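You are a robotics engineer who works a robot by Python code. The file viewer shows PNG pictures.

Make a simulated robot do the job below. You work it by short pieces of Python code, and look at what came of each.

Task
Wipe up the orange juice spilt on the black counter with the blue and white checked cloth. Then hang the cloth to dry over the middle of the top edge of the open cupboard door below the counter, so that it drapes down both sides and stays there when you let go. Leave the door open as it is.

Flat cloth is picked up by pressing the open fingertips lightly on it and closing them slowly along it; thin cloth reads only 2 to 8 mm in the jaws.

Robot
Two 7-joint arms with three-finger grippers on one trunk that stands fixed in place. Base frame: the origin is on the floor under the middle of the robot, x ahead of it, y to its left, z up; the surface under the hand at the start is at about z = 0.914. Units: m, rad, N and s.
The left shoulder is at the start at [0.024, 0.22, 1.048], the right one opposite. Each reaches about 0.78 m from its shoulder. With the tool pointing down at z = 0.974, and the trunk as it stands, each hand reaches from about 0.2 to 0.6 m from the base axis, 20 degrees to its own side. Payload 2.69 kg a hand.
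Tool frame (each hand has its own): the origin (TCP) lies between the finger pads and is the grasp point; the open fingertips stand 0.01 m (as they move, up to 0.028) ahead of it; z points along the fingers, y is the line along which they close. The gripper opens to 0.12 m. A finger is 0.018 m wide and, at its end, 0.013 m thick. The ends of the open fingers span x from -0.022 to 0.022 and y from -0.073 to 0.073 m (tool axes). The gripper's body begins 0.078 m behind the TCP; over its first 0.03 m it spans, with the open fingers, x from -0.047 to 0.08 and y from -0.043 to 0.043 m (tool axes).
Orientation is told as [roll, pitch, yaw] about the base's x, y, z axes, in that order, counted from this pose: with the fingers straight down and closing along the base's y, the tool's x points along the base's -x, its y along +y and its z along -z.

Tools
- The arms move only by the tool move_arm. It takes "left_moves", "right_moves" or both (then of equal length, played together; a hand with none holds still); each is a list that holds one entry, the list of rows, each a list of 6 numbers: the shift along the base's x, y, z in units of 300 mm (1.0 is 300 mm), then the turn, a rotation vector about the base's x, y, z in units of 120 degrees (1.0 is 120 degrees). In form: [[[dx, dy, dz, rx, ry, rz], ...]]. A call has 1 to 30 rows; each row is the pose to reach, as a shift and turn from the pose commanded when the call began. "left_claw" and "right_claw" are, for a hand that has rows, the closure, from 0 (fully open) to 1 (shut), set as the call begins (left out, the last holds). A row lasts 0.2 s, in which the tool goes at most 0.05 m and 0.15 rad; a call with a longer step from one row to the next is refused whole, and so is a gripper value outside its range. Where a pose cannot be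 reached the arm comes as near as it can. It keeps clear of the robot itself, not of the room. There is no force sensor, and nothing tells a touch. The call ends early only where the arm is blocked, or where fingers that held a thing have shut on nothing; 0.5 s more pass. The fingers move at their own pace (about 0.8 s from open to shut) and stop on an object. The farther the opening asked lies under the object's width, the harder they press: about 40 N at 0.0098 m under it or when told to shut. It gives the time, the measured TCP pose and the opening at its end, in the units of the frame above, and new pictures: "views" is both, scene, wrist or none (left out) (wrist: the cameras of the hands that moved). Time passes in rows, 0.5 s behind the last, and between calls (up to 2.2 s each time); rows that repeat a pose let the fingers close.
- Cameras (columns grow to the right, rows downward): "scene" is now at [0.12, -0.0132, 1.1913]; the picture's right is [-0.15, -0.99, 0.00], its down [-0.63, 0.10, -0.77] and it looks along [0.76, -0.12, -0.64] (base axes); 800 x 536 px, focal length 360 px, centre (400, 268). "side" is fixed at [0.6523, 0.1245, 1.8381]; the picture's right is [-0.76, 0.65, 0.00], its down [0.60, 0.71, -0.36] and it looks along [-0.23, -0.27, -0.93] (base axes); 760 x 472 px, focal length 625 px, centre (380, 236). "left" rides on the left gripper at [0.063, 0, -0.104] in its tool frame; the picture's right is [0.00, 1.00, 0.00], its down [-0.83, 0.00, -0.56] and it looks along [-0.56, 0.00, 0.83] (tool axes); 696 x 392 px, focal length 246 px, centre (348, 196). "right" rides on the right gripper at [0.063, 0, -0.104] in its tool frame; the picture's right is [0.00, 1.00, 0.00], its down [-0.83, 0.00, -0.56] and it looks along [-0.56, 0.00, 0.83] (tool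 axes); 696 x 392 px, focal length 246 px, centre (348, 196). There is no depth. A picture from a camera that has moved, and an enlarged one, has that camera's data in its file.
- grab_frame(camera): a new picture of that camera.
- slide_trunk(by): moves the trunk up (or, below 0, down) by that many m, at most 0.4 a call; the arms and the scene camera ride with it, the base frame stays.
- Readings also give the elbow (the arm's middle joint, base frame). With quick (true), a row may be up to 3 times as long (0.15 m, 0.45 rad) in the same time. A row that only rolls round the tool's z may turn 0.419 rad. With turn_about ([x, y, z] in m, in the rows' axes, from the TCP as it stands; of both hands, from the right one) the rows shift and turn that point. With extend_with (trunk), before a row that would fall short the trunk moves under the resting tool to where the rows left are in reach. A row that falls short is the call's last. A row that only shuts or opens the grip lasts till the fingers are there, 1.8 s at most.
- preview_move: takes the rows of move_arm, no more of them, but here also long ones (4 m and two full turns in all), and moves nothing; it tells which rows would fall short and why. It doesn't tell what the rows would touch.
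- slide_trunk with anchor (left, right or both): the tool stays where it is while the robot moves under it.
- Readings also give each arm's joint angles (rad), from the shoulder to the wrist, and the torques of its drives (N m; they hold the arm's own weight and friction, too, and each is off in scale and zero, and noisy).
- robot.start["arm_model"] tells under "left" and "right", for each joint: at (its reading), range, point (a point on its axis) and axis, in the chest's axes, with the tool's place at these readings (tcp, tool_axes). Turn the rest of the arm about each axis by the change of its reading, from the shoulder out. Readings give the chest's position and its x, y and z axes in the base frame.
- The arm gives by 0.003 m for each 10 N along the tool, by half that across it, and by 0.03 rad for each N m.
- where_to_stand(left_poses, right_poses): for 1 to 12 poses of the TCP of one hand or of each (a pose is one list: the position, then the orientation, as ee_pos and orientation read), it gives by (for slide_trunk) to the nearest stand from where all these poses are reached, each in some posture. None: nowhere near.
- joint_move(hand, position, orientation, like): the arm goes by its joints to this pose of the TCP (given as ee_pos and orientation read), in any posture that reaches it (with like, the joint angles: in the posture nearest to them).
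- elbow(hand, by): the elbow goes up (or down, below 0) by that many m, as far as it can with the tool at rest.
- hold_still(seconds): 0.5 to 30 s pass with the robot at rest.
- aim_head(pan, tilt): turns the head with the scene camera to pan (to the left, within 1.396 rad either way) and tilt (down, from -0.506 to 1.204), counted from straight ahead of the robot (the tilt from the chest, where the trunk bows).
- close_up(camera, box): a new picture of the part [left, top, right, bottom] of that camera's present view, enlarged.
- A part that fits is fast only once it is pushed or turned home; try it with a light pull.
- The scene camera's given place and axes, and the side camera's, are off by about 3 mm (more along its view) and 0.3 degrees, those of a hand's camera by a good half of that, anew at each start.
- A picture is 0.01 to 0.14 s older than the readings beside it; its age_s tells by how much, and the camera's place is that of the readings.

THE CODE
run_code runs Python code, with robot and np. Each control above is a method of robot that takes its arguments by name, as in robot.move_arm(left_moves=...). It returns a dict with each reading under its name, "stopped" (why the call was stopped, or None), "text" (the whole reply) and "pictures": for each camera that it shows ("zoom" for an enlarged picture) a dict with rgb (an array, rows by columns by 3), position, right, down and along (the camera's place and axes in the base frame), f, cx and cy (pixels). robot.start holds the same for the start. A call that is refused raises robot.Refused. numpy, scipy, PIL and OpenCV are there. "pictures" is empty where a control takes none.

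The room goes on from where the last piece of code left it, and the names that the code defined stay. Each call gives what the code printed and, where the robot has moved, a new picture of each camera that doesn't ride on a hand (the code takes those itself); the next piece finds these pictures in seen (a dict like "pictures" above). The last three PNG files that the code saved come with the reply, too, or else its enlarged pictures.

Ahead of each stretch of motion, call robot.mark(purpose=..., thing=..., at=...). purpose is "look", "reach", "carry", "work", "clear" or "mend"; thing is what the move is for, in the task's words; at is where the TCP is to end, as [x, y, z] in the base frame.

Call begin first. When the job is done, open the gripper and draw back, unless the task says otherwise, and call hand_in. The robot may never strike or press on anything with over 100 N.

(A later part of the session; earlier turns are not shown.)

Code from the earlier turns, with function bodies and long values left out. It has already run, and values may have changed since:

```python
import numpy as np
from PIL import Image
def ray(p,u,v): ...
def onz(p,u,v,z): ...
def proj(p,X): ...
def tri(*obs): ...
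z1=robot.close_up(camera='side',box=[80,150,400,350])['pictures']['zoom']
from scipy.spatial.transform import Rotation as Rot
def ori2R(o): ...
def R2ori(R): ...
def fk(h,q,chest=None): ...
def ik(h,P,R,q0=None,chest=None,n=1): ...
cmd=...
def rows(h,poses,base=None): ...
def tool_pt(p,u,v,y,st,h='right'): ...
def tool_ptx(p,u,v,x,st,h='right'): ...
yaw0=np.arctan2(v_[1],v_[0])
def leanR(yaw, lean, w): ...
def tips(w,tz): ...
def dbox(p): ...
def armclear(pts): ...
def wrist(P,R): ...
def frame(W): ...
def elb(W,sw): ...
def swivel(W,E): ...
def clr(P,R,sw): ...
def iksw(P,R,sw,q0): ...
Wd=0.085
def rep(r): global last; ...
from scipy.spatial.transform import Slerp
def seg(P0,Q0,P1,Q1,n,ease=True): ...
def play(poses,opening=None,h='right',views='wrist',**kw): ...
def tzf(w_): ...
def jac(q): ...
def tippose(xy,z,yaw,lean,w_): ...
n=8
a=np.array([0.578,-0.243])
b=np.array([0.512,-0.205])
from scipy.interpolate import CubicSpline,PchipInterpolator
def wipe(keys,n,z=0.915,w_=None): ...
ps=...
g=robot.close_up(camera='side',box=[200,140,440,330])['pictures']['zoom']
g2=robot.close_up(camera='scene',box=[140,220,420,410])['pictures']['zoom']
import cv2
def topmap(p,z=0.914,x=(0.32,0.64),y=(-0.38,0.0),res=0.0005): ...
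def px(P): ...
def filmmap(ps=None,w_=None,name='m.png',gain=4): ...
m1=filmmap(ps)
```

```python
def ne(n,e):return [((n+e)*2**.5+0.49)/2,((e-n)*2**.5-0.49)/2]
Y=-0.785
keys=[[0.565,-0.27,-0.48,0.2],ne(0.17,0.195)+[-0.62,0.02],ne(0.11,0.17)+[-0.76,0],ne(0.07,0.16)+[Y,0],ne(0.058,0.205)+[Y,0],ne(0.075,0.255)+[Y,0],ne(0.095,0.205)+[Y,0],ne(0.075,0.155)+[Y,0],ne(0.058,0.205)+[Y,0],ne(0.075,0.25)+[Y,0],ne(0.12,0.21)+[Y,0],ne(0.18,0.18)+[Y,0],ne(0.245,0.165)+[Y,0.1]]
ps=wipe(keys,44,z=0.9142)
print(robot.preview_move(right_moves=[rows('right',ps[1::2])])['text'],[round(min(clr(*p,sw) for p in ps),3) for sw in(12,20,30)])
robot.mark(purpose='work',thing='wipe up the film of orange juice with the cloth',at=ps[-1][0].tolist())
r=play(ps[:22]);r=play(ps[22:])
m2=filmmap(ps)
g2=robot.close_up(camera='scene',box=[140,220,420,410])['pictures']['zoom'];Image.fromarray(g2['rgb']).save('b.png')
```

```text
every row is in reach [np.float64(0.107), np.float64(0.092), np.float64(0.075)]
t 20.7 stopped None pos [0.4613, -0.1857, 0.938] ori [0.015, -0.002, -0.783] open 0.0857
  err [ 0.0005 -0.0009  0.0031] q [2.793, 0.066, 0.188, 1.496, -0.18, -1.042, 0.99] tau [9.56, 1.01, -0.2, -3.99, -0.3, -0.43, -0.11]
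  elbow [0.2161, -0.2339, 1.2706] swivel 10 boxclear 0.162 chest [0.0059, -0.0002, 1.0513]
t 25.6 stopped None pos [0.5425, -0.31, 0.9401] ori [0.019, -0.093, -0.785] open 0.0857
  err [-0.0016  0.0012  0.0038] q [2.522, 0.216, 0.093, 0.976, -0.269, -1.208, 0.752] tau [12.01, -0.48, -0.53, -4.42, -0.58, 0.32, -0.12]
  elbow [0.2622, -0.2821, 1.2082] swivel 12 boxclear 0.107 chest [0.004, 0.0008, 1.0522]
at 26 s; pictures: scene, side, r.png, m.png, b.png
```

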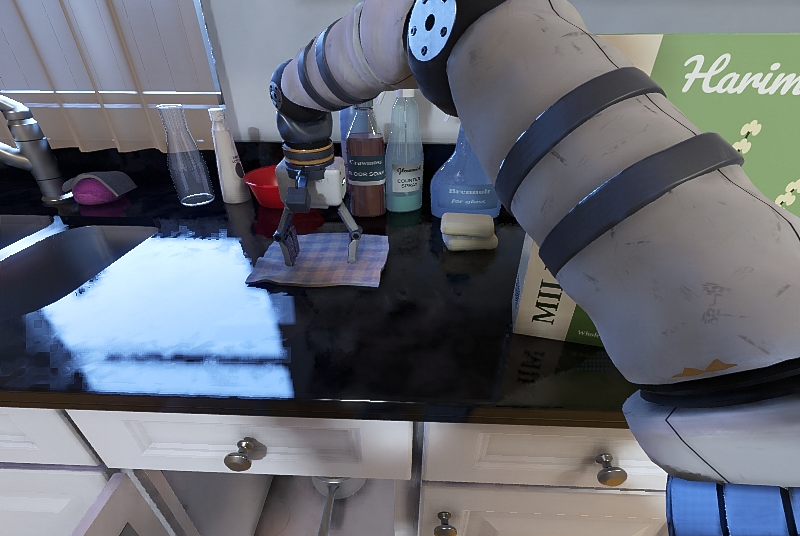

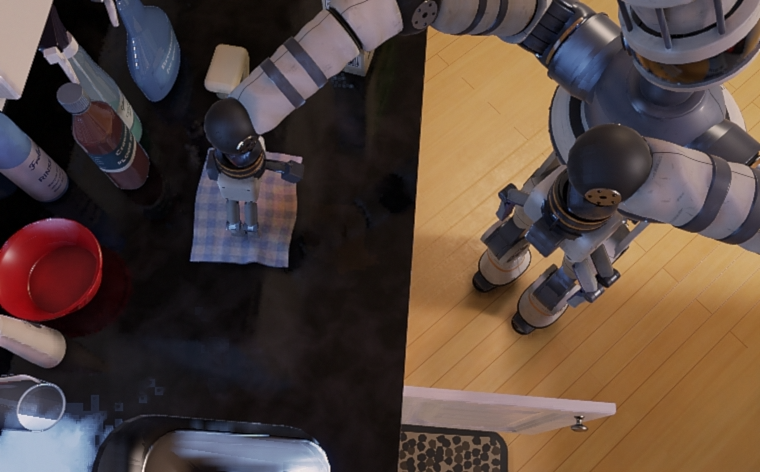

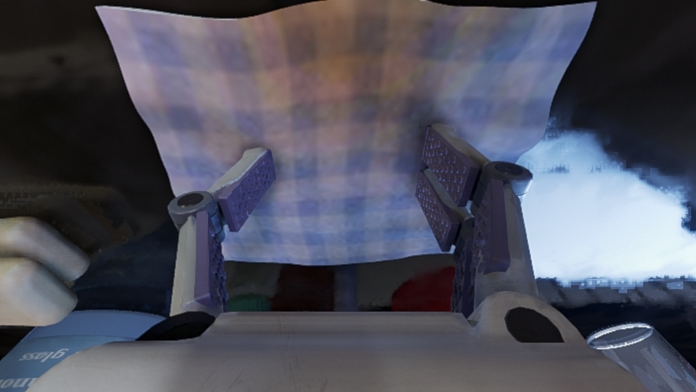

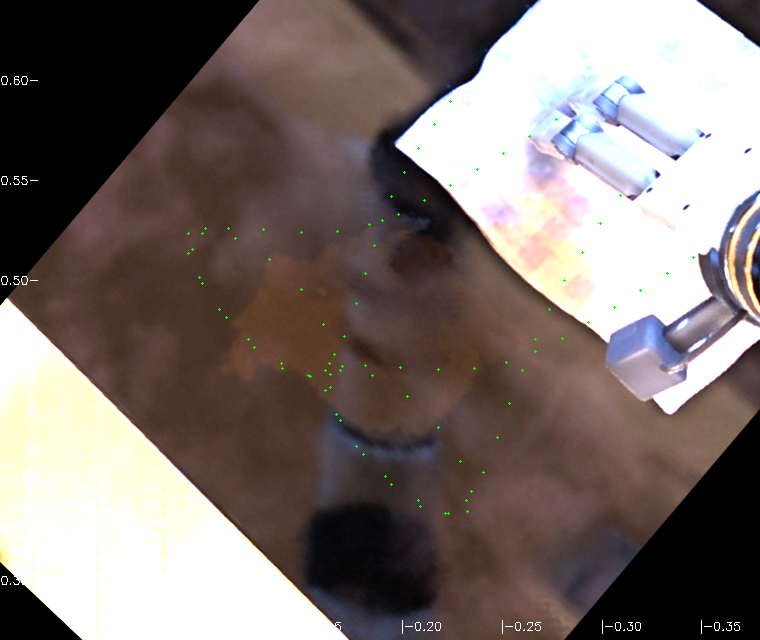

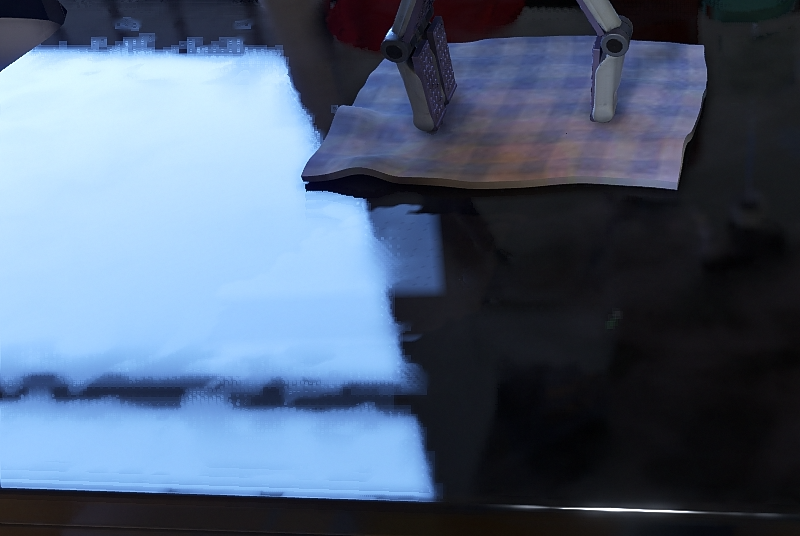

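```python
m0=topmap(z1).astype(float)
def at(m,x,y,k=8):
    c,r_=px([x,y]);return m[r_-k:r_+k,c-k:c+k].reshape(-1,3).mean(0)
for x,y in[(0.48,-0.135),(0.465,-0.12),(0.50,-0.14),(0.515,-0.21),(0.44,-0.2),(0.47,-0.24),(0.48,-0.19),(0.44,-0.13),(0.43,-0.26)]:
    print(x,y,at(m0,x,y).round(),at(m1,x,y).round(),at(m2,x,y).round())
o=np.hstack([np.clip((cv2.GaussianBlur(m[...,0]-m[...,2],(0,0),2))*k,0,255)[150:520,150:600] for m,k in((m1,7),(m2,16))]).astype('u1')
Image.fromarray(o).save('a.png')
```

```text
0.48 -0.135 [109.  83.  72.] [33. 19. 10.] [23. 16. 10.]
0.465 -0.12 [26. 20. 18.] [34. 20. 12.] [25. 17. 12.]
0.5 -0.14 [57. 46. 43.] [33. 21. 12.] [26. 17. 13.]
0.515 -0.21 [42. 35. 34.] [29. 18. 12.] [12.  7.  7.]
0.44 -0.2 [173. 122.  84.] [32. 20. 12.] [21. 15. 12.]
0.47 -0.24 [126.  95.  81.] [31. 19. 12.] [23. 16. 12.]
0.48 -0.19 [181. 130.  87.] [30. 18. 12.] [22. 17. 16.]
0.44 -0.13 [25. 25. 33.] [19. 13. 11.] [20. 14. 12.]
0.43 -0.26 [36. 29. 26.] [20. 15. 13.] [21. 16. 13.]
at 26 s; pictures: a.png
```

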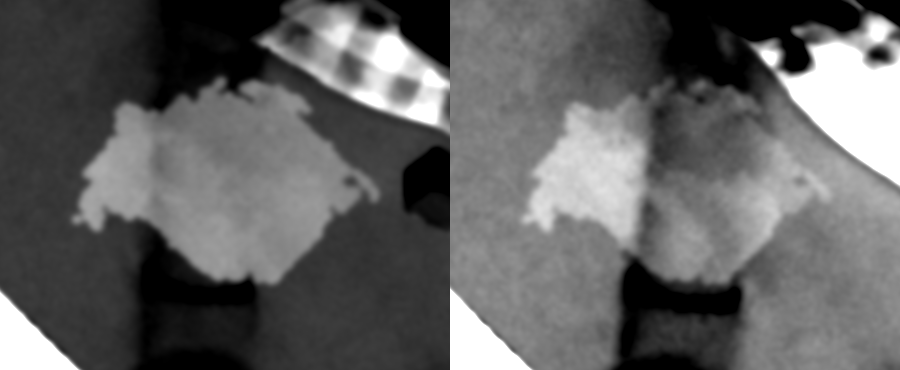

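```python
def tone(P):return np.round([((P[0]-P[1])-0.49)/2**.5,(P[0]+P[1])/2**.5],4)
w=last['pictures']['right']
print('hand',[tone(onz(w,*a,0.918)) for a in[(96,8),(130,85),(160,150),(180,190),(597,2),(553,100)]])
print('scene',[tone(onz(g2,*a,0.918)) for a in[(677,187),(700,115),(703,45),(302,177)]])
print('side',[tone(onz(seen['side'],*a,0.918)) for a in[(303,157),(288,267),(190,261)]])
print('tcp',tone(last['right_ee_pos']))
```

```text
hand [array([0.1885, 0.0673]), array([0.2162, 0.065 ]), array([0.2491, 0.063 ]), array([0.2762, 0.0622]), array([0.1855, 0.2602]), array([0.2227, 0.2629])]
scene [array([0.1845, 0.0734]), array([0.2559, 0.0667]), array([0.3436, 0.0707]), array([0.1868, 0.264 ])]
side [array([0.1939, 0.0714]), array([0.193 , 0.2631]), array([0.3458, 0.2659])]
tcp [0.2563 0.1644]
at 26 s; pictures: none, as the robot has not moved
```

```python
Rv=leanR(Y,0,0.056)
for n_,e_ in((0.2665,0.108),(0.2665,0.14),(0.25,0.16),(0.2365,0.168)):
    P=np.array(ne(n_,e_)+[0.942])
    print(P,[round(clr(P,Rv,sw),3) for sw in(0,6,12,18)],[round(clr(P+[0,0,0.025],Rv,sw),3) for sw in(0,6,12,18)],robot.preview_move(right_moves=[rows('right',[(P+[0,0,0.02],Rv),(P,Rv)])])['text'])
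DM=np.array([0.404,0.170,0.719]);dn=np.array([0.7071,0.7071,0]);dl=np.array([-0.7071,0.7071,0])
def doorpose(a,h,lean,l=0):
    return DM+a*dn+l*dl+[0,0,h],Rot.from_rotvec(-dl*lean).as_matrix()@Rv
q=np.array(last['right_joint angles'])
for a,h,lean in[(-0.3,0.39,0.2),(-0.15,0.33,0.5),(-0.03,0.22,0.8),(0.04,0.16,0.8),(0.04,0.07,0.8),(0,0.05,0.8),(-0.05,0.02,0.8)]:
    P,R=doorpose(a,h,lean);e,q=ik('right',P,R,q);pp=fk('right',q)[2]
    print(P,R[:,2],round(e,4),q,'W',pp[5],'E',pp[3],robot.preview_move(right_moves=[rows('right',[(P,R)])])['text'][:250])
```

```text
[ 0.5098 -0.3571  0.942 ] [np.float64(0.099), np.float64(0.088), np.float64(0.077), np.float64(0.066)] [np.float64(0.099), np.float64(0.089), np.float64(0.079), np.float64(0.069)] every row is in reach
[ 0.5324 -0.3344  0.942 ] [np.float64(0.112), np.float64(0.103), np.float64(0.094), np.float64(0.085)] [np.float64(0.112), np.float64(0.104), np.float64(0.096), np.float64(0.088)] every row is in reach
[ 0.5349 -0.3086  0.942 ] [np.float64(0.125), np.float64(0.115), np.float64(0.106), np.float64(0.096)] [np.float64(0.125), np.float64(0.116), np.float64(0.107), np.float64(0.099)] every row is in reach
[ 0.531  -0.2934  0.942 ] [np.float64(0.132), np.float64(0.121), np.float64(0.111), np.float64(0.1)] [np.float64(0.132), np.float64(0.122), np.float64(0.112), np.float64(0.103)] every row is in reach
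[ 0.1919 -0.0421  1.109 ] [ 0.1405  0.1405 -0.9801] 0.0 [ 2.967   0.5185  1.5455  2.0382 -0.5854 -1.4604  2.319 ] W [ 0.1611 -0.0731  1.325 ] E [ 0.1375 -0.34    1.2897] right hand would fall short: row 1 (row 1: the arm would meet the robot's body; short by 0.048 m and 0.017 rad; no clear posture reaches the last pose from here; it does with the tool turned by [0.0, 0.262, 0.035] rad about the base axes; with extend
[0.2979 0.0639 1.049 ] [ 0.339   0.339  -0.8776] 0.0 [ 2.8172  0.2846  1.3631  2.0102 -1.042  -0.9782  2.4484] W [ 0.2234 -0.0108  1.2425] E [ 0.1878 -0.2754  1.2841] every row is in reach
[0.3828 0.1488 0.939 ] [ 0.5072  0.5072 -0.6967] 0.0209 [ 2.9671 -0.3046  0.7708  1.8715 -1.4826 -0.0843  3.002 ] W [0.285  0.0463 1.1098] E [ 0.1573 -0.1142  1.2859] right hand would fall short: row 1 (row 1: the arm would meet the other arm; short by 0.119 m and 0.192 rad; another posture of the arm reaches the last pose; with extend_with the robot looks for a place from which the rows are in reach)
[0.4323 0.1983 0.879 ] [ 0.5072  0.5072 -0.6967] 0.0 [ 2.2681 -0.151   1.0858  1.622  -2.0633 -0.6398  3.002 ] W [0.3206 0.0865 1.0327] E [ 0.2871 -0.1517  1.1558] every row is in reach
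[0.4323 0.1983 0.789 ] [ 0.5072  0.5072 -0.6967] 0.0 [ 1.9121 -0.129   1.1227  1.5521 -2.3867 -0.7543  3.002 ] W [0.3206 0.0865 0.9426] E [ 0.3094 -0.1575  1.0583] every row is in reach
[0.404 0.17  0.769] [ 0.5072  0.5072 -0.6967] 0.0 [ 1.7742 -0.004   1.1953  1.7305 -2.5572 -0.9053  3.002 ] W [0.2923 0.0582 0.9226] E [ 0.3138 -0.1928  1.0205] every row is in reach
[0.3686 0.1346 0.739 ] [ 0.5072  0.5072 -0.6967] 0.0 [ 1.6126  0.1236  1.2182  1.9064 -2.7444 -1.0342  3.002 ] W [0.257  0.0229 0.8926] E [ 0.3069 -0.2298  0.9746] every row is in reach
at 26 s; pictures: scene, side
```

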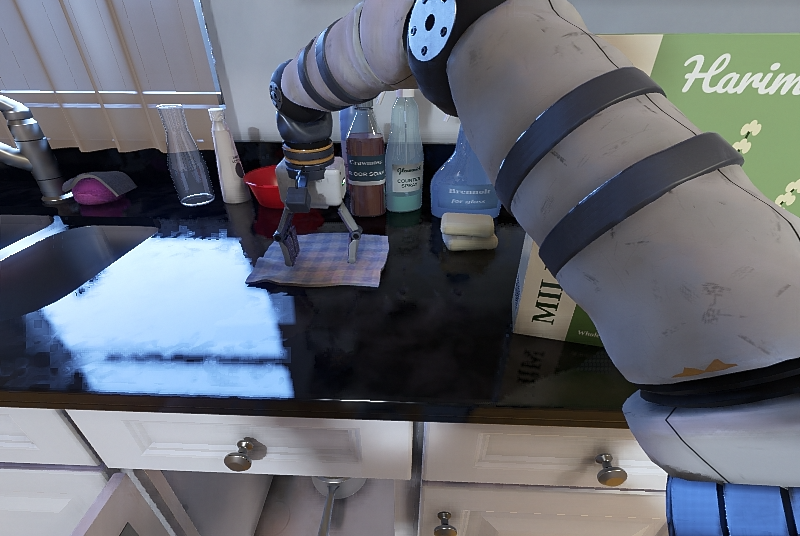

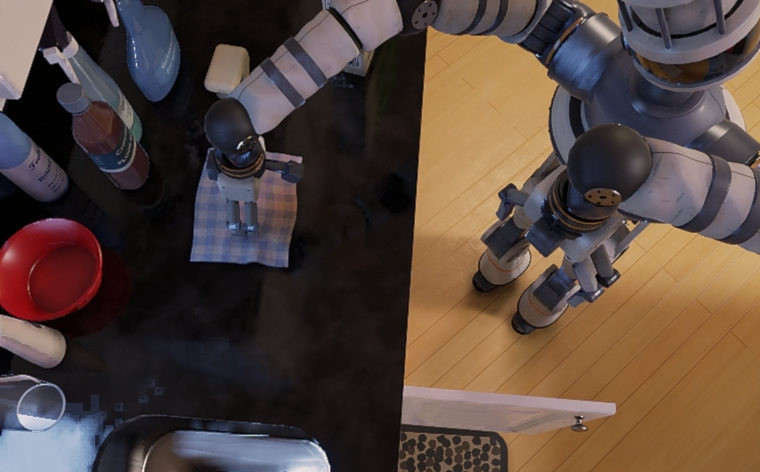

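```python
Wp=0.056
Pp=np.array(ne(0.2665,0.108)+[0.9158+tzf(Wp)])
robot.mark(purpose='reach',thing='end of the blue and white checked cloth',at=Pp.tolist())
P0,Q0=cmd['right'];sl=Slerp([0,1],Rot.from_matrix([Q0,Rv]))
def hop(t,z):
    P=P0+(Pp-P0)*t;P[2]=z;return P,sl(t).as_matrix()
r=play([hop(0,0.950),hop(0.15,0.961),hop(0.45,0.966),hop(0.7,0.966)])
Image.fromarray(r['pictures']['right']['rgb']).save('a.png')
r=play([hop(0.88,0.963),hop(0.98,0.956),hop(1,0.948),hop(1,Pp[2]+0.002),hop(1,Pp[2])],opening=Wp)
m3=filmmap()
for x,y in[(0.48,-0.135),(0.465,-0.12),(0.5,-0.14),(0.44,-0.13)]:print(at(m2,x,y).round(1),at(m3,x,y).round(1))
```

```text
t 26.8 stopped None pos [0.5189, -0.3448, 0.9662] ori [0.006, -0.03, -0.784] open 0.0847
  err [-0.0012 -0.0015  0.0002] q [2.578, 0.295, 0.068, 0.956, -0.269, -1.328, 0.67] tau [14.46, -2.8, 1.21, -6.34, 0.05, -0.09, -0.08]
  elbow [0.2506, -0.3019, 1.2161] swivel 14 boxclear 0.084 chest [0.0044, 0.0017, 1.0532]
t 28.0 stopped None pos [0.5099, -0.3556, 0.9459] ori [-0.002, -0.004, -0.782] open 0.0561
  err [0.0001 0.0015 0.0045] q [2.562, 0.328, 0.056, 0.997, -0.272, -1.295, 0.648] tau [10.88, -1.58, 1.03, -3.25, 0.23, -0.07, -0.15]
  elbow [0.2453, -0.315, 1.212] swivel 15 boxclear 0.072 chest [0.0035, -0.0005, 1.0533]
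[23.3 15.7 10.3] [21.5 14.4 10. ]
[25.2 16.8 12. ] [23.2 15.9 11.8]
[25.6 17.3 13.2] [23.4 16.4 12.9]
[19.8 14.  11.7] [19.7 13.9 11.5]
at 28 s; pictures: scene, side, a.png, r.png, m.png
```

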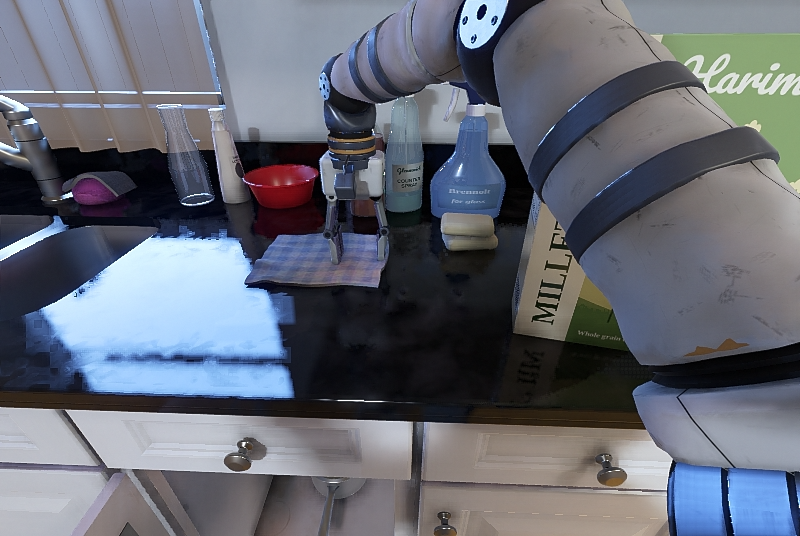

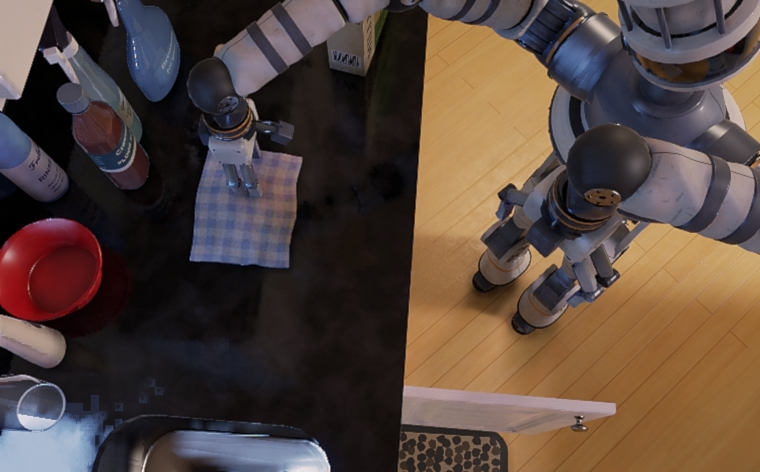

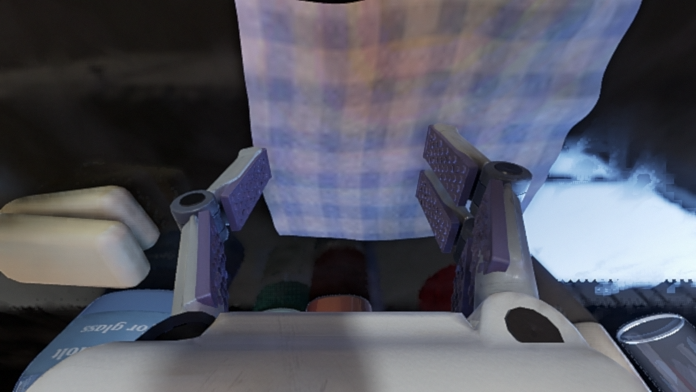

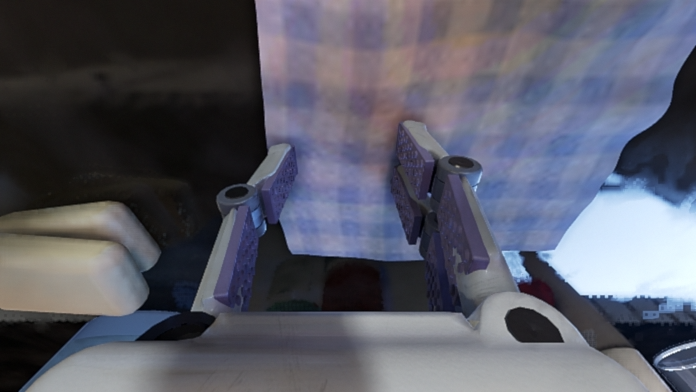

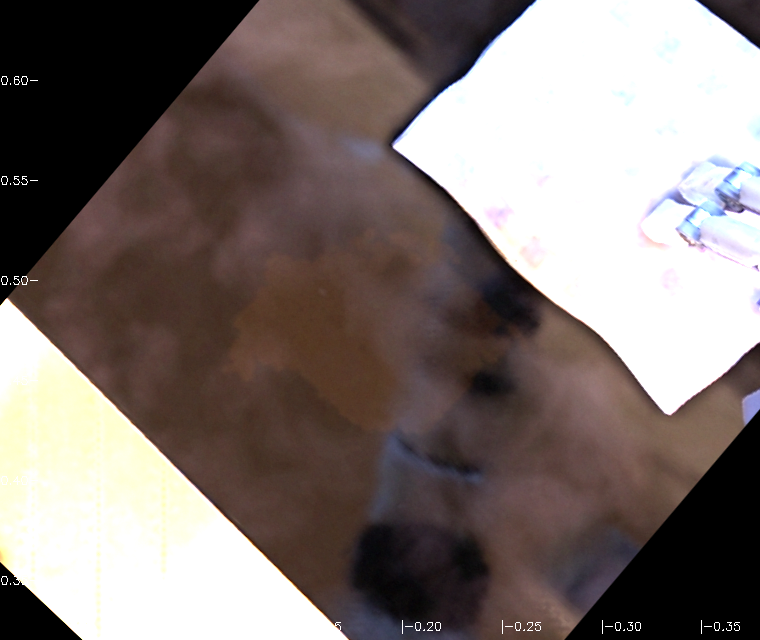

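```python
robot.mark(purpose='reach',thing='pinch the end of the blue and white checked cloth',at=(Pp+[0,0,0.002]).tolist())
r=play([(Pp+[0,0,0.001],Rv)],opening=0.042)
r=play([(Pp+[0,0,0.0015],Rv)],opening=0.028)
g2=robot.close_up(camera='scene',box=[230,190,430,320])['pictures']['zoom'];Image.fromarray(g2['rgb']).save('b.png')
```

```text
t 28.9 stopped None pos [0.5111, -0.3567, 0.9464] ori [0.004, -0.004, -0.785] open 0.0421
  err [0.0013 0.0004 0.004 ] q [2.569, 0.33, 0.056, 1.004, -0.271, -1.292, 0.648] tau [11.48, -2.05, 0.66, -3.79, 0.06, -0.09, -0.09]
  elbow [0.2458, -0.3109, 1.2141] swivel 16 boxclear 0.071 chest [0.0036, -0.0004, 1.0531]
t 30.2 stopped None pos [0.5112, -0.3572, 0.9467] ori [0.0, -0.001, -0.785] open 0.0256
  err [ 0.0014 -0.0001  0.0038] q [2.564, 0.328, 0.056, 0.993, -0.271, -1.302, 0.646] tau [12.38, -2.12, 1.06, -4.4, 0.14, -0.12, -0.09]
  elbow [0.2481, -0.3126, 1.2111] swivel 15 boxclear 0.072 chest [0.0037, -0.0005, 1.0531]
at 30 s; pictures: scene, side, r.png, b.png
```

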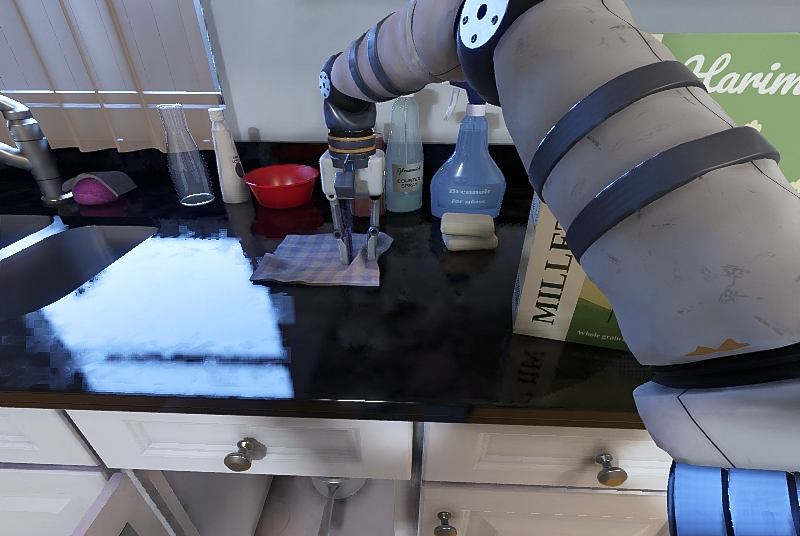

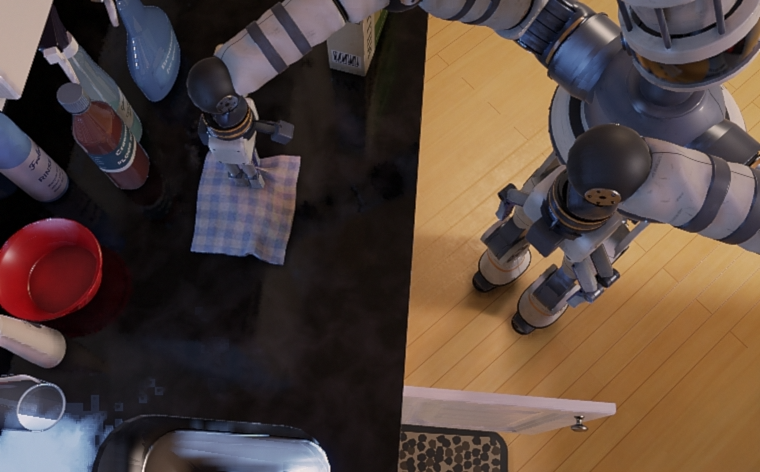

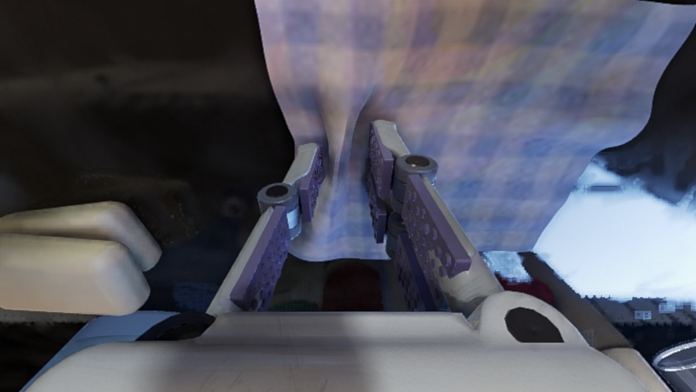

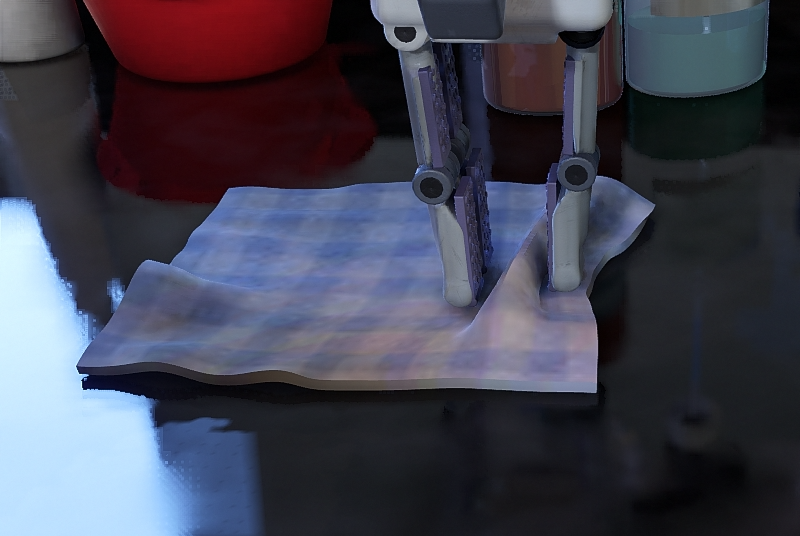

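```python
r=play([(Pp+[0,0,0.002],Rv)],opening=0.014)
r=play([(Pp+[0,0,0.003],Rv)],opening=0.0)
g2=robot.close_up(camera='scene',box=[230,190,430,320])['pictures']['zoom'];Image.fromarray(g2['rgb']).save('b.png')
```

```text
t 31.2 stopped None pos [0.5095, -0.3564, 0.9459] ori [0.002, -0.005, -0.786] open 0.0144
  err [-0.0003  0.0007  0.0025] q [2.574, 0.33, 0.052, 1.011, -0.272, -1.288, 0.648] tau [12.98, -1.62, 1.06, -5.06, 0.0, -0.1, -0.11]
  elbow [0.2476, -0.3143, 1.2121] swivel 15 boxclear 0.071 chest [0.0039, -0.0005, 1.0531]
t 31.8 stopped None pos [0.5095, -0.3569, 0.9458] ori [0.003, 0.001, -0.784] open 0.0059
  err [-0.0003  0.0002  0.0014] q [2.569, 0.332, 0.054, 1.0, -0.271, -1.297, 0.644] tau [14.19, -2.78, 0.79, -5.43, -0.11, 0.12, -0.05]
  elbow [0.2461, -0.3122, 1.2108] swivel 16 boxclear 0.07 chest [0.0039, -0.0006, 1.053]
at 32 s; pictures: scene, side, r.png, b.png
```

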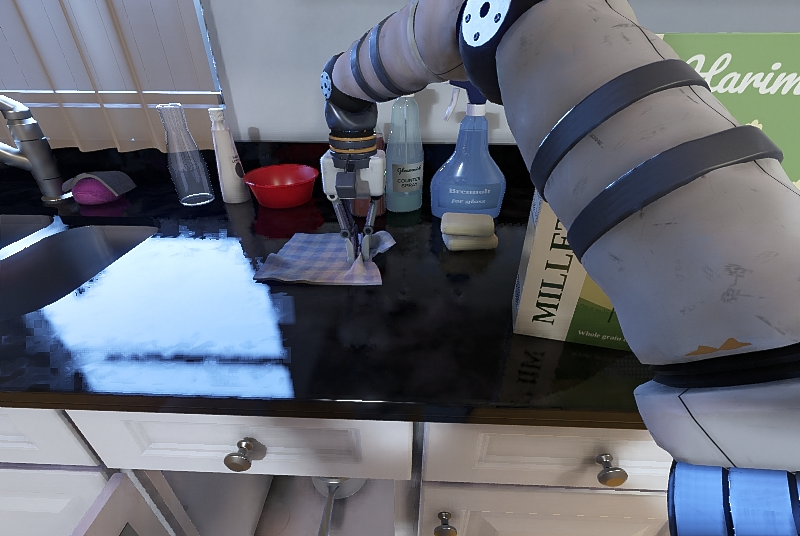

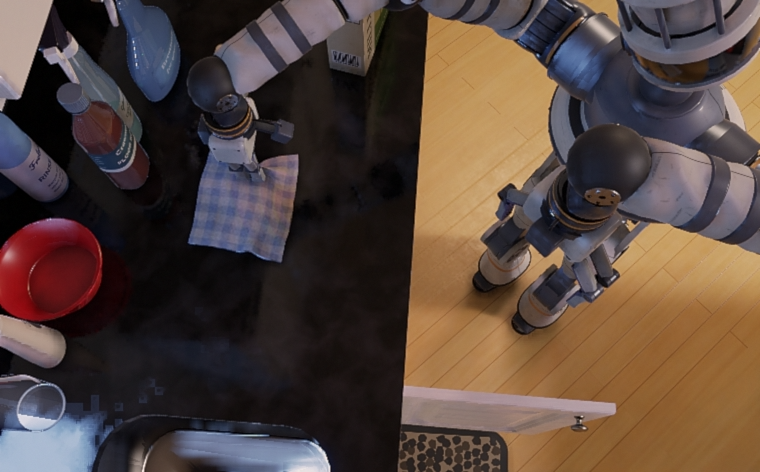

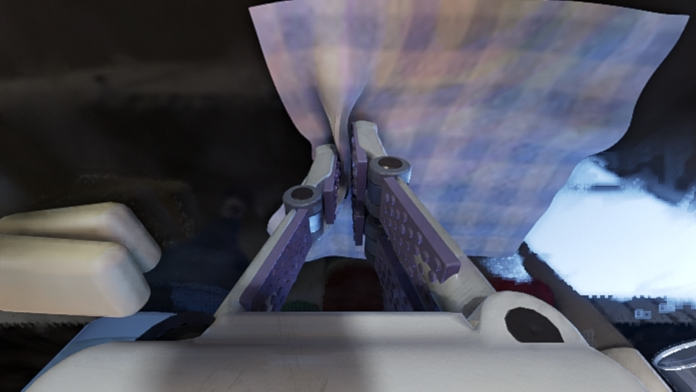

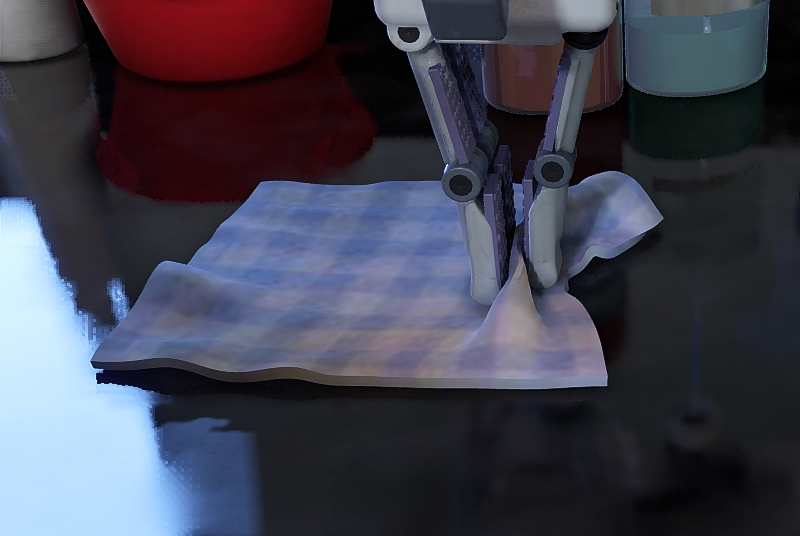

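```python
def Rl(lean):return Rot.from_rotvec(-dl*lean).as_matrix()@Rv
def path(keys,n,ease=0.5):
    K=np.array(keys,float);d=np.r_[0,np.cumsum(np.linalg.norm(np.diff(K[:,:3],axis=0),axis=1))]
    pc=PchipInterpolator(d,K);out=[]
    for t in np.linspace(0,1,n+1)[1:]:
        k=pc(d[-1]*((1-ease)*t+ease*(3*t*t-2*t**3)));out.append((np.array(ne(k[0],k[1])+[k[2]]),Rl(k[3])))
    return out
print('door mid n,e',tone(DM),[tone(p) for p in([0.261,0.3033],[0.2725,0.315],[0.5389,0.022],[0.5526,0.0325],[0.5264,0.0419],[0.5384,0.0547],[0.2833,0.2829],[0.2863,0.3022])])
lift=path([[0.2665,0.108,cmd['right'][0][2],0],[0.255,0.13,0.995,0.03],[0.21,0.17,1.06,0.12],[0.13,0.205,1.105,0.22],[0.02,0.245,1.11,0.3]],14)
ls=seg(*cmd['left'],np.array([0.30,0.34,1.135]),cmd['left'][1],14)
print(robot.preview_move(right_moves=[rows('right',lift)],left_moves=[rows('left',ls)])['text'])
nxt=path([[0.02,0.245,1.11,0.3],[-0.10,0.31,1.075,0.38],[-0.17,0.40,0.99,0.45],[-0.181,0.455,0.90,0.5],[-0.181,0.46,0.81,0.5],[-0.181,0.41,0.77,0.5],[-0.181,0.36,0.75,0.5]],16)
print(robot.preview_move(right_moves=[rows('right',lift+nxt)],left_moves=[rows('left',ls+[ls[-1]]*16)])['text'])
q=np.array(last['right_joint angles'])
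for P,R in lift+nxt:
    e,q=ik('right',P,R,q);pp=fk('right',q)[2];print(P,round(e,4),q.round(2),'E',pp[3].round(3),round(swivel(pp[5],pp[3])),round(armclear(pp),3))
```

```text
door mid n,e [-0.181   0.4059] [array([-0.3764,  0.399 ]), array([-0.3765,  0.4154]), array([0.019 , 0.3966]), array([0.0213, 0.4137]), array([-0.0039,  0.4018]), array([-0.0045,  0.4194]), array([-0.3462,  0.4004]), array([-0.3577,  0.4161])]
left hand would fall short: row 11, 12, 13, 14 (row 11: joint 1, 6 at its end (1 is at the shoulder); short by 0.006 m and 0.0 rad; another posture of the arm reaches the last pose; with extend_with the robot looks for a place from which the rows are in reach)
left hand would fall short: row 11, 12, 13, 14, 15, 16, 17, 18, 19, 20, 21, 22, 23, 24, 25, 26, 27, 28, 29, 30 (row 11: joint 1, 6 at its end (1 is at the shoulder); short by 0.006 m and 0.0 rad; another posture of the arm reaches the last pose; with extend_with the robot looks for a place from which the rows are in reach)
[ 0.5125 -0.3516  0.9591] 0.0 [ 2.58  0.32  0.06  0.97 -0.26 -1.33  0.65] E [ 0.247 -0.31   1.215] 15 0.075
[ 0.5151 -0.3431  0.9775] 0.0 [ 2.59  0.3   0.07  0.93 -0.25 -1.38  0.66] E [ 0.246 -0.305  1.218] 16 0.08
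[ 0.5176 -0.3316  0.9979] 0.0 [ 2.6   0.28  0.09  0.89 -0.23 -1.43  0.67] E [ 0.245 -0.299  1.223] 16 0.086
[ 0.5186 -0.3152  1.0199] 0.0 [ 2.63  0.26  0.1   0.86 -0.22 -1.47  0.69] E [ 0.242 -0.292  1.23 ] 16 0.093
[ 0.5172 -0.294   1.0421] 0.0 [ 2.67  0.24  0.12  0.87 -0.19 -1.49  0.72] E [ 0.235 -0.285  1.24 ] 16 0.103
[ 0.5132 -0.271   1.0618] 0.0 [ 2.72  0.21  0.15  0.9  -0.17 -1.49  0.76] E [ 0.226 -0.278  1.252] 16 0.114
[ 0.505  -0.2459  1.0808] 0.0 [ 2.79  0.19  0.17  0.96 -0.14 -1.47  0.81] E [ 0.212 -0.27   1.266] 16 0.128
[ 0.4937 -0.2188  1.097 ] 0.0 [ 2.86  0.16  0.19  1.04 -0.11 -1.44  0.86] E [ 0.196 -0.263  1.281] 16 0.145
[ 0.4818 -0.1917  1.105 ] 0.0 [ 2.93  0.14  0.21  1.13 -0.08 -1.4   0.9 ] E [ 0.18  -0.255  1.293] 15 0.161
[ 0.4704 -0.1658  1.1071] 0.0 [ 2.97  0.18  0.34  1.22 -0.17 -1.35  1.02] E [ 0.17  -0.262  1.298] 21 0.163
[ 0.4593 -0.1414  1.1086] 0.0 [ 2.97  0.25  0.52  1.29 -0.31 -1.32  1.18] E [ 0.167 -0.278  1.297] 29 0.156
[ 0.4488 -0.1193  1.1095] 0.0 [ 2.97  0.27  0.62  1.35 -0.38 -1.3   1.29] E [ 0.165 -0.283  1.296] 33 0.154
[ 0.4397 -0.1005  1.1099] 0.0 [ 2.97  0.28  0.7   1.39 -0.42 -1.28  1.37] E [ 0.164 -0.284  1.297] 35 0.155
[ 0.4324 -0.0859  1.11  ] 0.0 [ 2.97  0.28  0.74  1.42 -0.45 -1.27  1.42] E [ 0.163 -0.283  1.298] 36 0.156
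[ 0.4228 -0.0641  1.1076] 0.0 [ 2.97  0.27  0.8   1.46 -0.47 -1.23  1.5 ] E [ 0.163 -0.279  1.299] 36 0.16
[ 0.4122 -0.0367  1.1023] 0.0 [ 2.97  0.24  0.85  1.5  -0.48 -1.18  1.58] E [ 0.163 -0.27   1.301] 35 0.167
[ 0.4025 -0.0052  1.0937] 0.0 [ 2.97  0.19  0.88  1.53 -0.48 -1.12  1.65] E [ 0.163 -0.254  1.303] 32 0.179
[0.3954 0.0285 1.0818] 0.0 [ 2.96  0.12  0.9   1.55 -0.47 -1.04  1.71] E [ 0.164 -0.233  1.305] 29 0.194
[0.3926 0.0633 1.0662] 0.0 [ 2.95  0.03  0.92  1.54 -0.47 -0.97  1.77] E [ 0.168 -0.208  1.302] 25 0.21
[0.3939 0.102  1.0423] 0.0 [ 2.91 -0.07  0.93  1.5  -0.47 -0.88  1.82] E [ 0.176 -0.176  1.294] 22 0.228
[0.4002 0.1387 1.0119] 0.0 [ 2.85 -0.19  0.91  1.45 -0.48 -0.8   1.86] E [ 0.187 -0.143  1.279] 20 0.246
[0.4125 0.1665 0.9786] 0.0 [ 2.77 -0.29  0.88  1.38 -0.49 -0.72  1.89] E [ 0.199 -0.116  1.258] 19 0.257
[0.4291 0.1918 0.94  ] 0.0 [ 2.67 -0.39  0.83  1.28 -0.52 -0.65  1.91] E [ 0.214 -0.09   1.229] 18 0.26
[0.4389 0.2048 0.8985] 0.0 [ 2.5  -0.4   0.87  1.23 -0.78 -0.63  2.06] E [ 0.239 -0.087  1.194] 26 0.26
[0.4413 0.2073 0.8528] 0.0 [ 2.35 -0.4   0.88  1.22 -1.01 -0.61  2.2 ] E [ 0.258 -0.086  1.161] 33 0.256
[0.4423 0.2082 0.8127] 0.0 [ 2.22 -0.4   0.89  1.19 -1.2  -0.6   2.3 ] E [ 0.271 -0.086  1.13 ] 39 0.253
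[0.4278 0.1938 0.7862] 0.0 [ 2.24 -0.4   0.82  1.32 -1.31 -0.5   2.46] E [ 0.27  -0.088  1.133] 35 0.253
[0.4047 0.1707 0.7683] 0.0 [ 2.31 -0.4   0.75  1.5  -1.51 -0.39  2.75] E [ 0.265 -0.089  1.148] 29 0.253
[0.3867 0.1527 0.7568] 0.0 [ 2.29 -0.35  0.77  1.63 -1.79 -0.42  3.  ] E [ 0.272 -0.102  1.148] 32 0.246
[0.3716 0.1375 0.75  ] 0.0 [ 2.13 -0.18  0.93  1.73 -2.   -0.66  3.  ] E [ 0.299 -0.147  1.114] 49 0.218
at 32 s; pictures: scene, side
```

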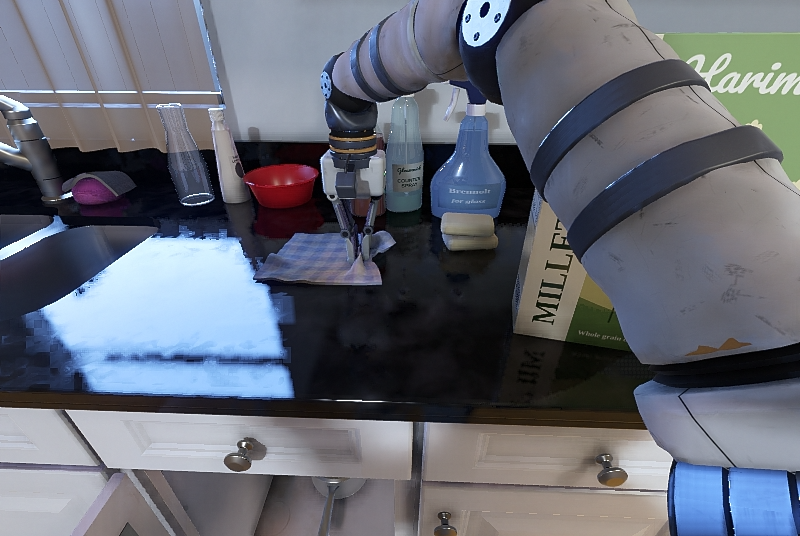

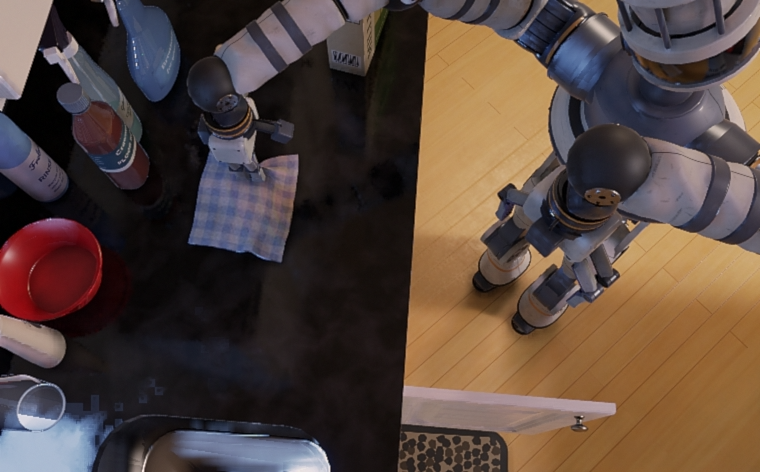

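```python
lift=path([[0.2665,0.108,cmd['right'][0][2],0],[0.255,0.135,0.995,0.03],[0.21,0.18,1.055,0.12],[0.13,0.225,1.097,0.22],[0.01,0.275,1.10,0.3]],15)
ls=seg(*cmd['left'],np.array([0.33,0.41,1.08]),ori2R([0,0,0.4]),15)
t=robot.preview_move(right_moves=[rows('right',lift)],left_moves=[rows('left',ls)])['text'];print(t)
assert 'every row' in t
robot.mark(purpose='carry',thing='blue and white checked cloth, to the open cupboard door',at=(DM+[0,0,0.05]).tolist())
r=robot.move_arm(right_moves=[rows('right',lift)],left_moves=[rows('left',ls)],views='wrist')
cmd['right']=lift[-1];cmd['left']=ls[-1];rep(r);print(r['left_ee_pos'])
Image.fromarray(r['pictures']['right']['rgb']).save('r.png');Image.fromarray(r['pictures']['left']['rgb']).save('l.png')
g=robot.close_up(camera='side',box=[140,100,480,340])['pictures']['zoom'];Image.fromarray(np.clip(g['rgb']*2.5,0,255).astype('u1')).save('a.png')
```

```text
left hand would fall short: row 14, 15 (row 14: joint 1, 6 at its end (1 is at the shoulder); short by 0.005 m and 0.0 rad; another posture of the arm reaches the last pose; with extend_with the robot looks for a place from which the rows are in reach)
Traceback (most recent call last):
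  File "code30", line 5, in <module>
    assert 'every row' in t
           ^^^^^^^^^^^^^^^^
AssertionError
at 32 s; pictures: scene, side
```

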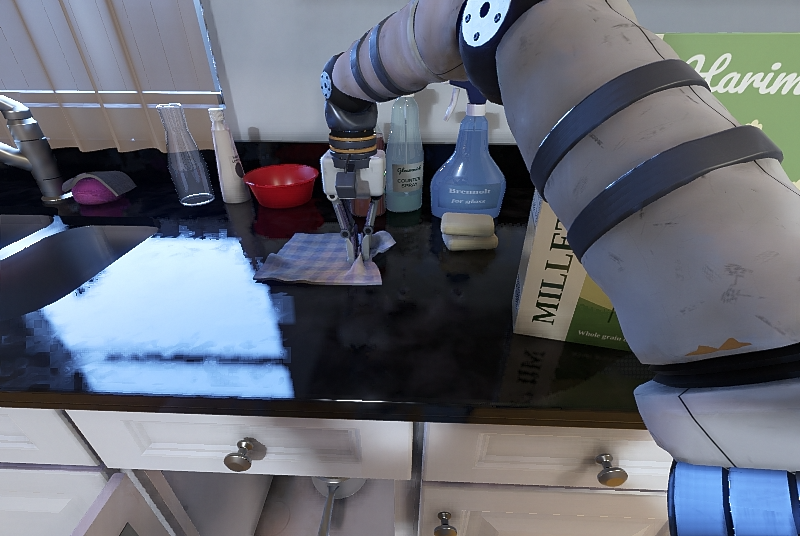

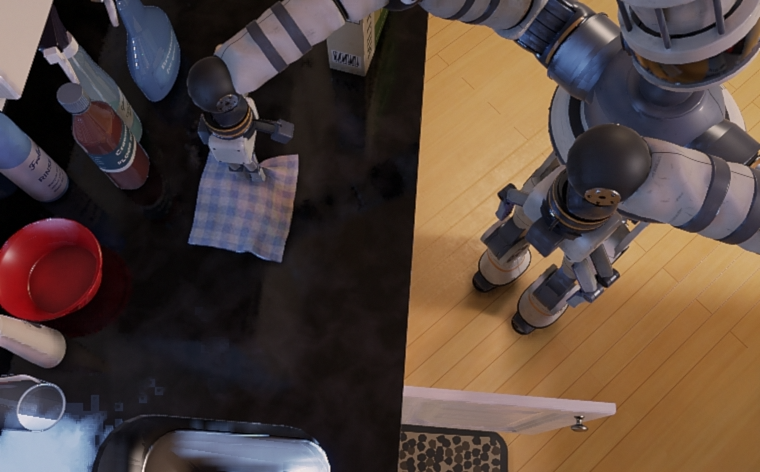

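```python
ls=seg(*cmd['left'],np.array([0.35,0.43,1.06]),ori2R([0,-0.3,0.5]),15)
t=robot.preview_move(right_moves=[rows('right',lift)],left_moves=[rows('left',ls)])['text'];print(t)
assert 'every row' in t
robot.mark(purpose='carry',thing='blue and white checked cloth, to the open cupboard door',at=(DM+[0,0,0.05]).tolist())
r=robot.move_arm(right_moves=[rows('right',lift)],left_moves=[rows('left',ls)],views='wrist')
cmd['right']=lift[-1];cmd['left']=ls[-1];rep(r);print(r['left_ee_pos'])
Image.fromarray(r['pictures']['right']['rgb']).save('r.png');Image.fromarray(r['pictures']['left']['rgb']).save('l.png')
g=robot.close_up(camera='side',box=[140,100,480,340])['pictures']['zoom'];Image.fromarray(np.clip(g['rgb']*2.5,0,255).astype('u1')).save('a.png')
```

```text
every row is in reach
t 35.2 stopped None pos [0.4462, -0.0586, 1.1002] ori [0.301, -0.003, -0.789] open 0.0058
  err [-0.0003 -0.001   0.0002] q [2.958, 0.143, 0.648, 1.353, -0.312, -1.211, 1.363] tau [10.79, 3.41, 2.37, -6.11, 0.25, 0.47, -0.14]
  elbow [0.171, -0.2441, 1.3009] swivel 26 boxclear 0.182 chest [0.0038, -0.0009, 1.0533]
[0.3485, 0.4282, 1.0596]
at 36 s; pictures: scene, side, r.png, l.png, a.png
```

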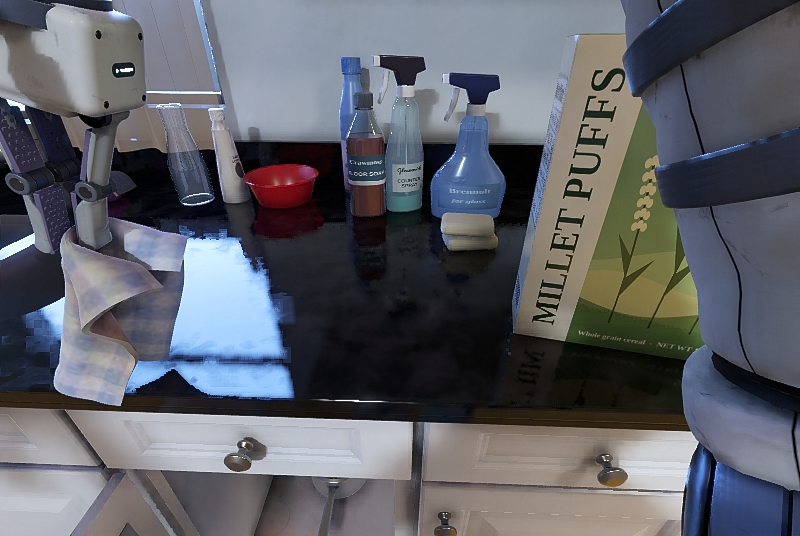

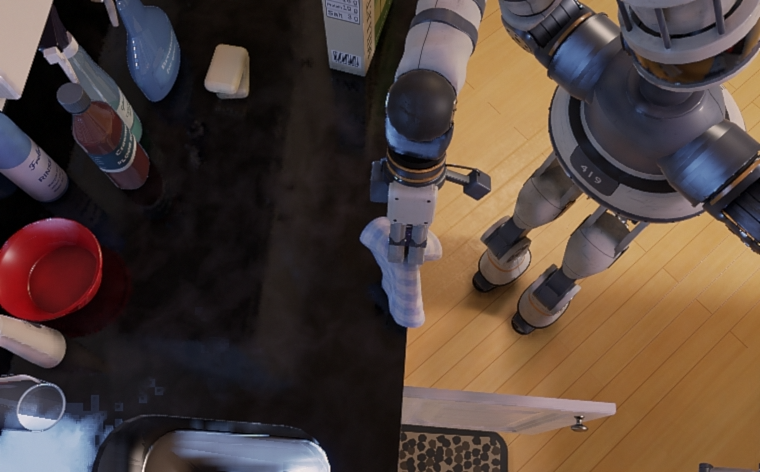

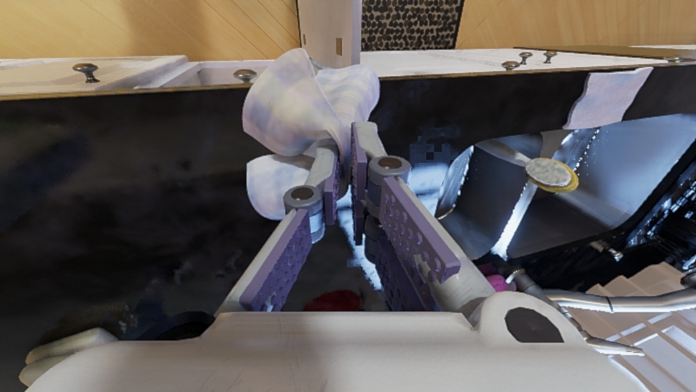

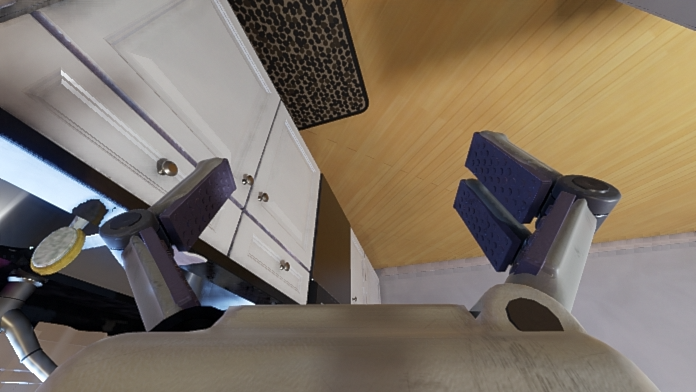

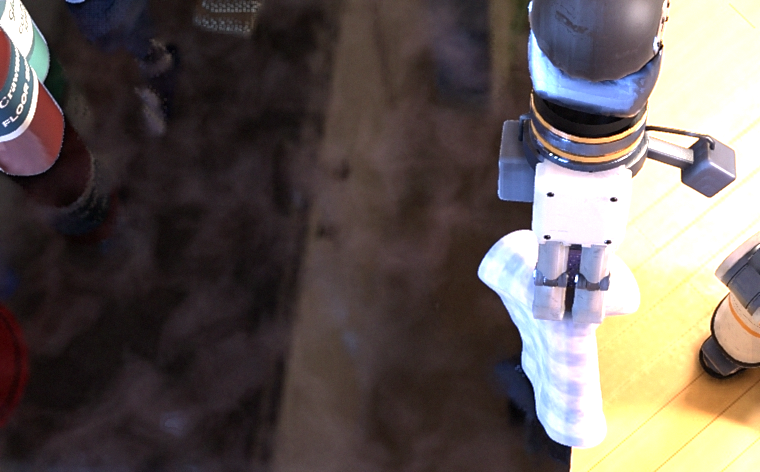

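```python
c1=robot.close_up(camera='scene',box=[0,190,300,420])['pictures']['zoom']
c2=robot.close_up(camera='side',box=[310,195,510,345])['pictures']['zoom']
c3=robot.close_up(camera='right',box=[180,20,480,240])['pictures']['zoom']
```

```text
at 38 s; pictures: 202_zoom.png, 203_zoom.png, 204_zoom.png
```

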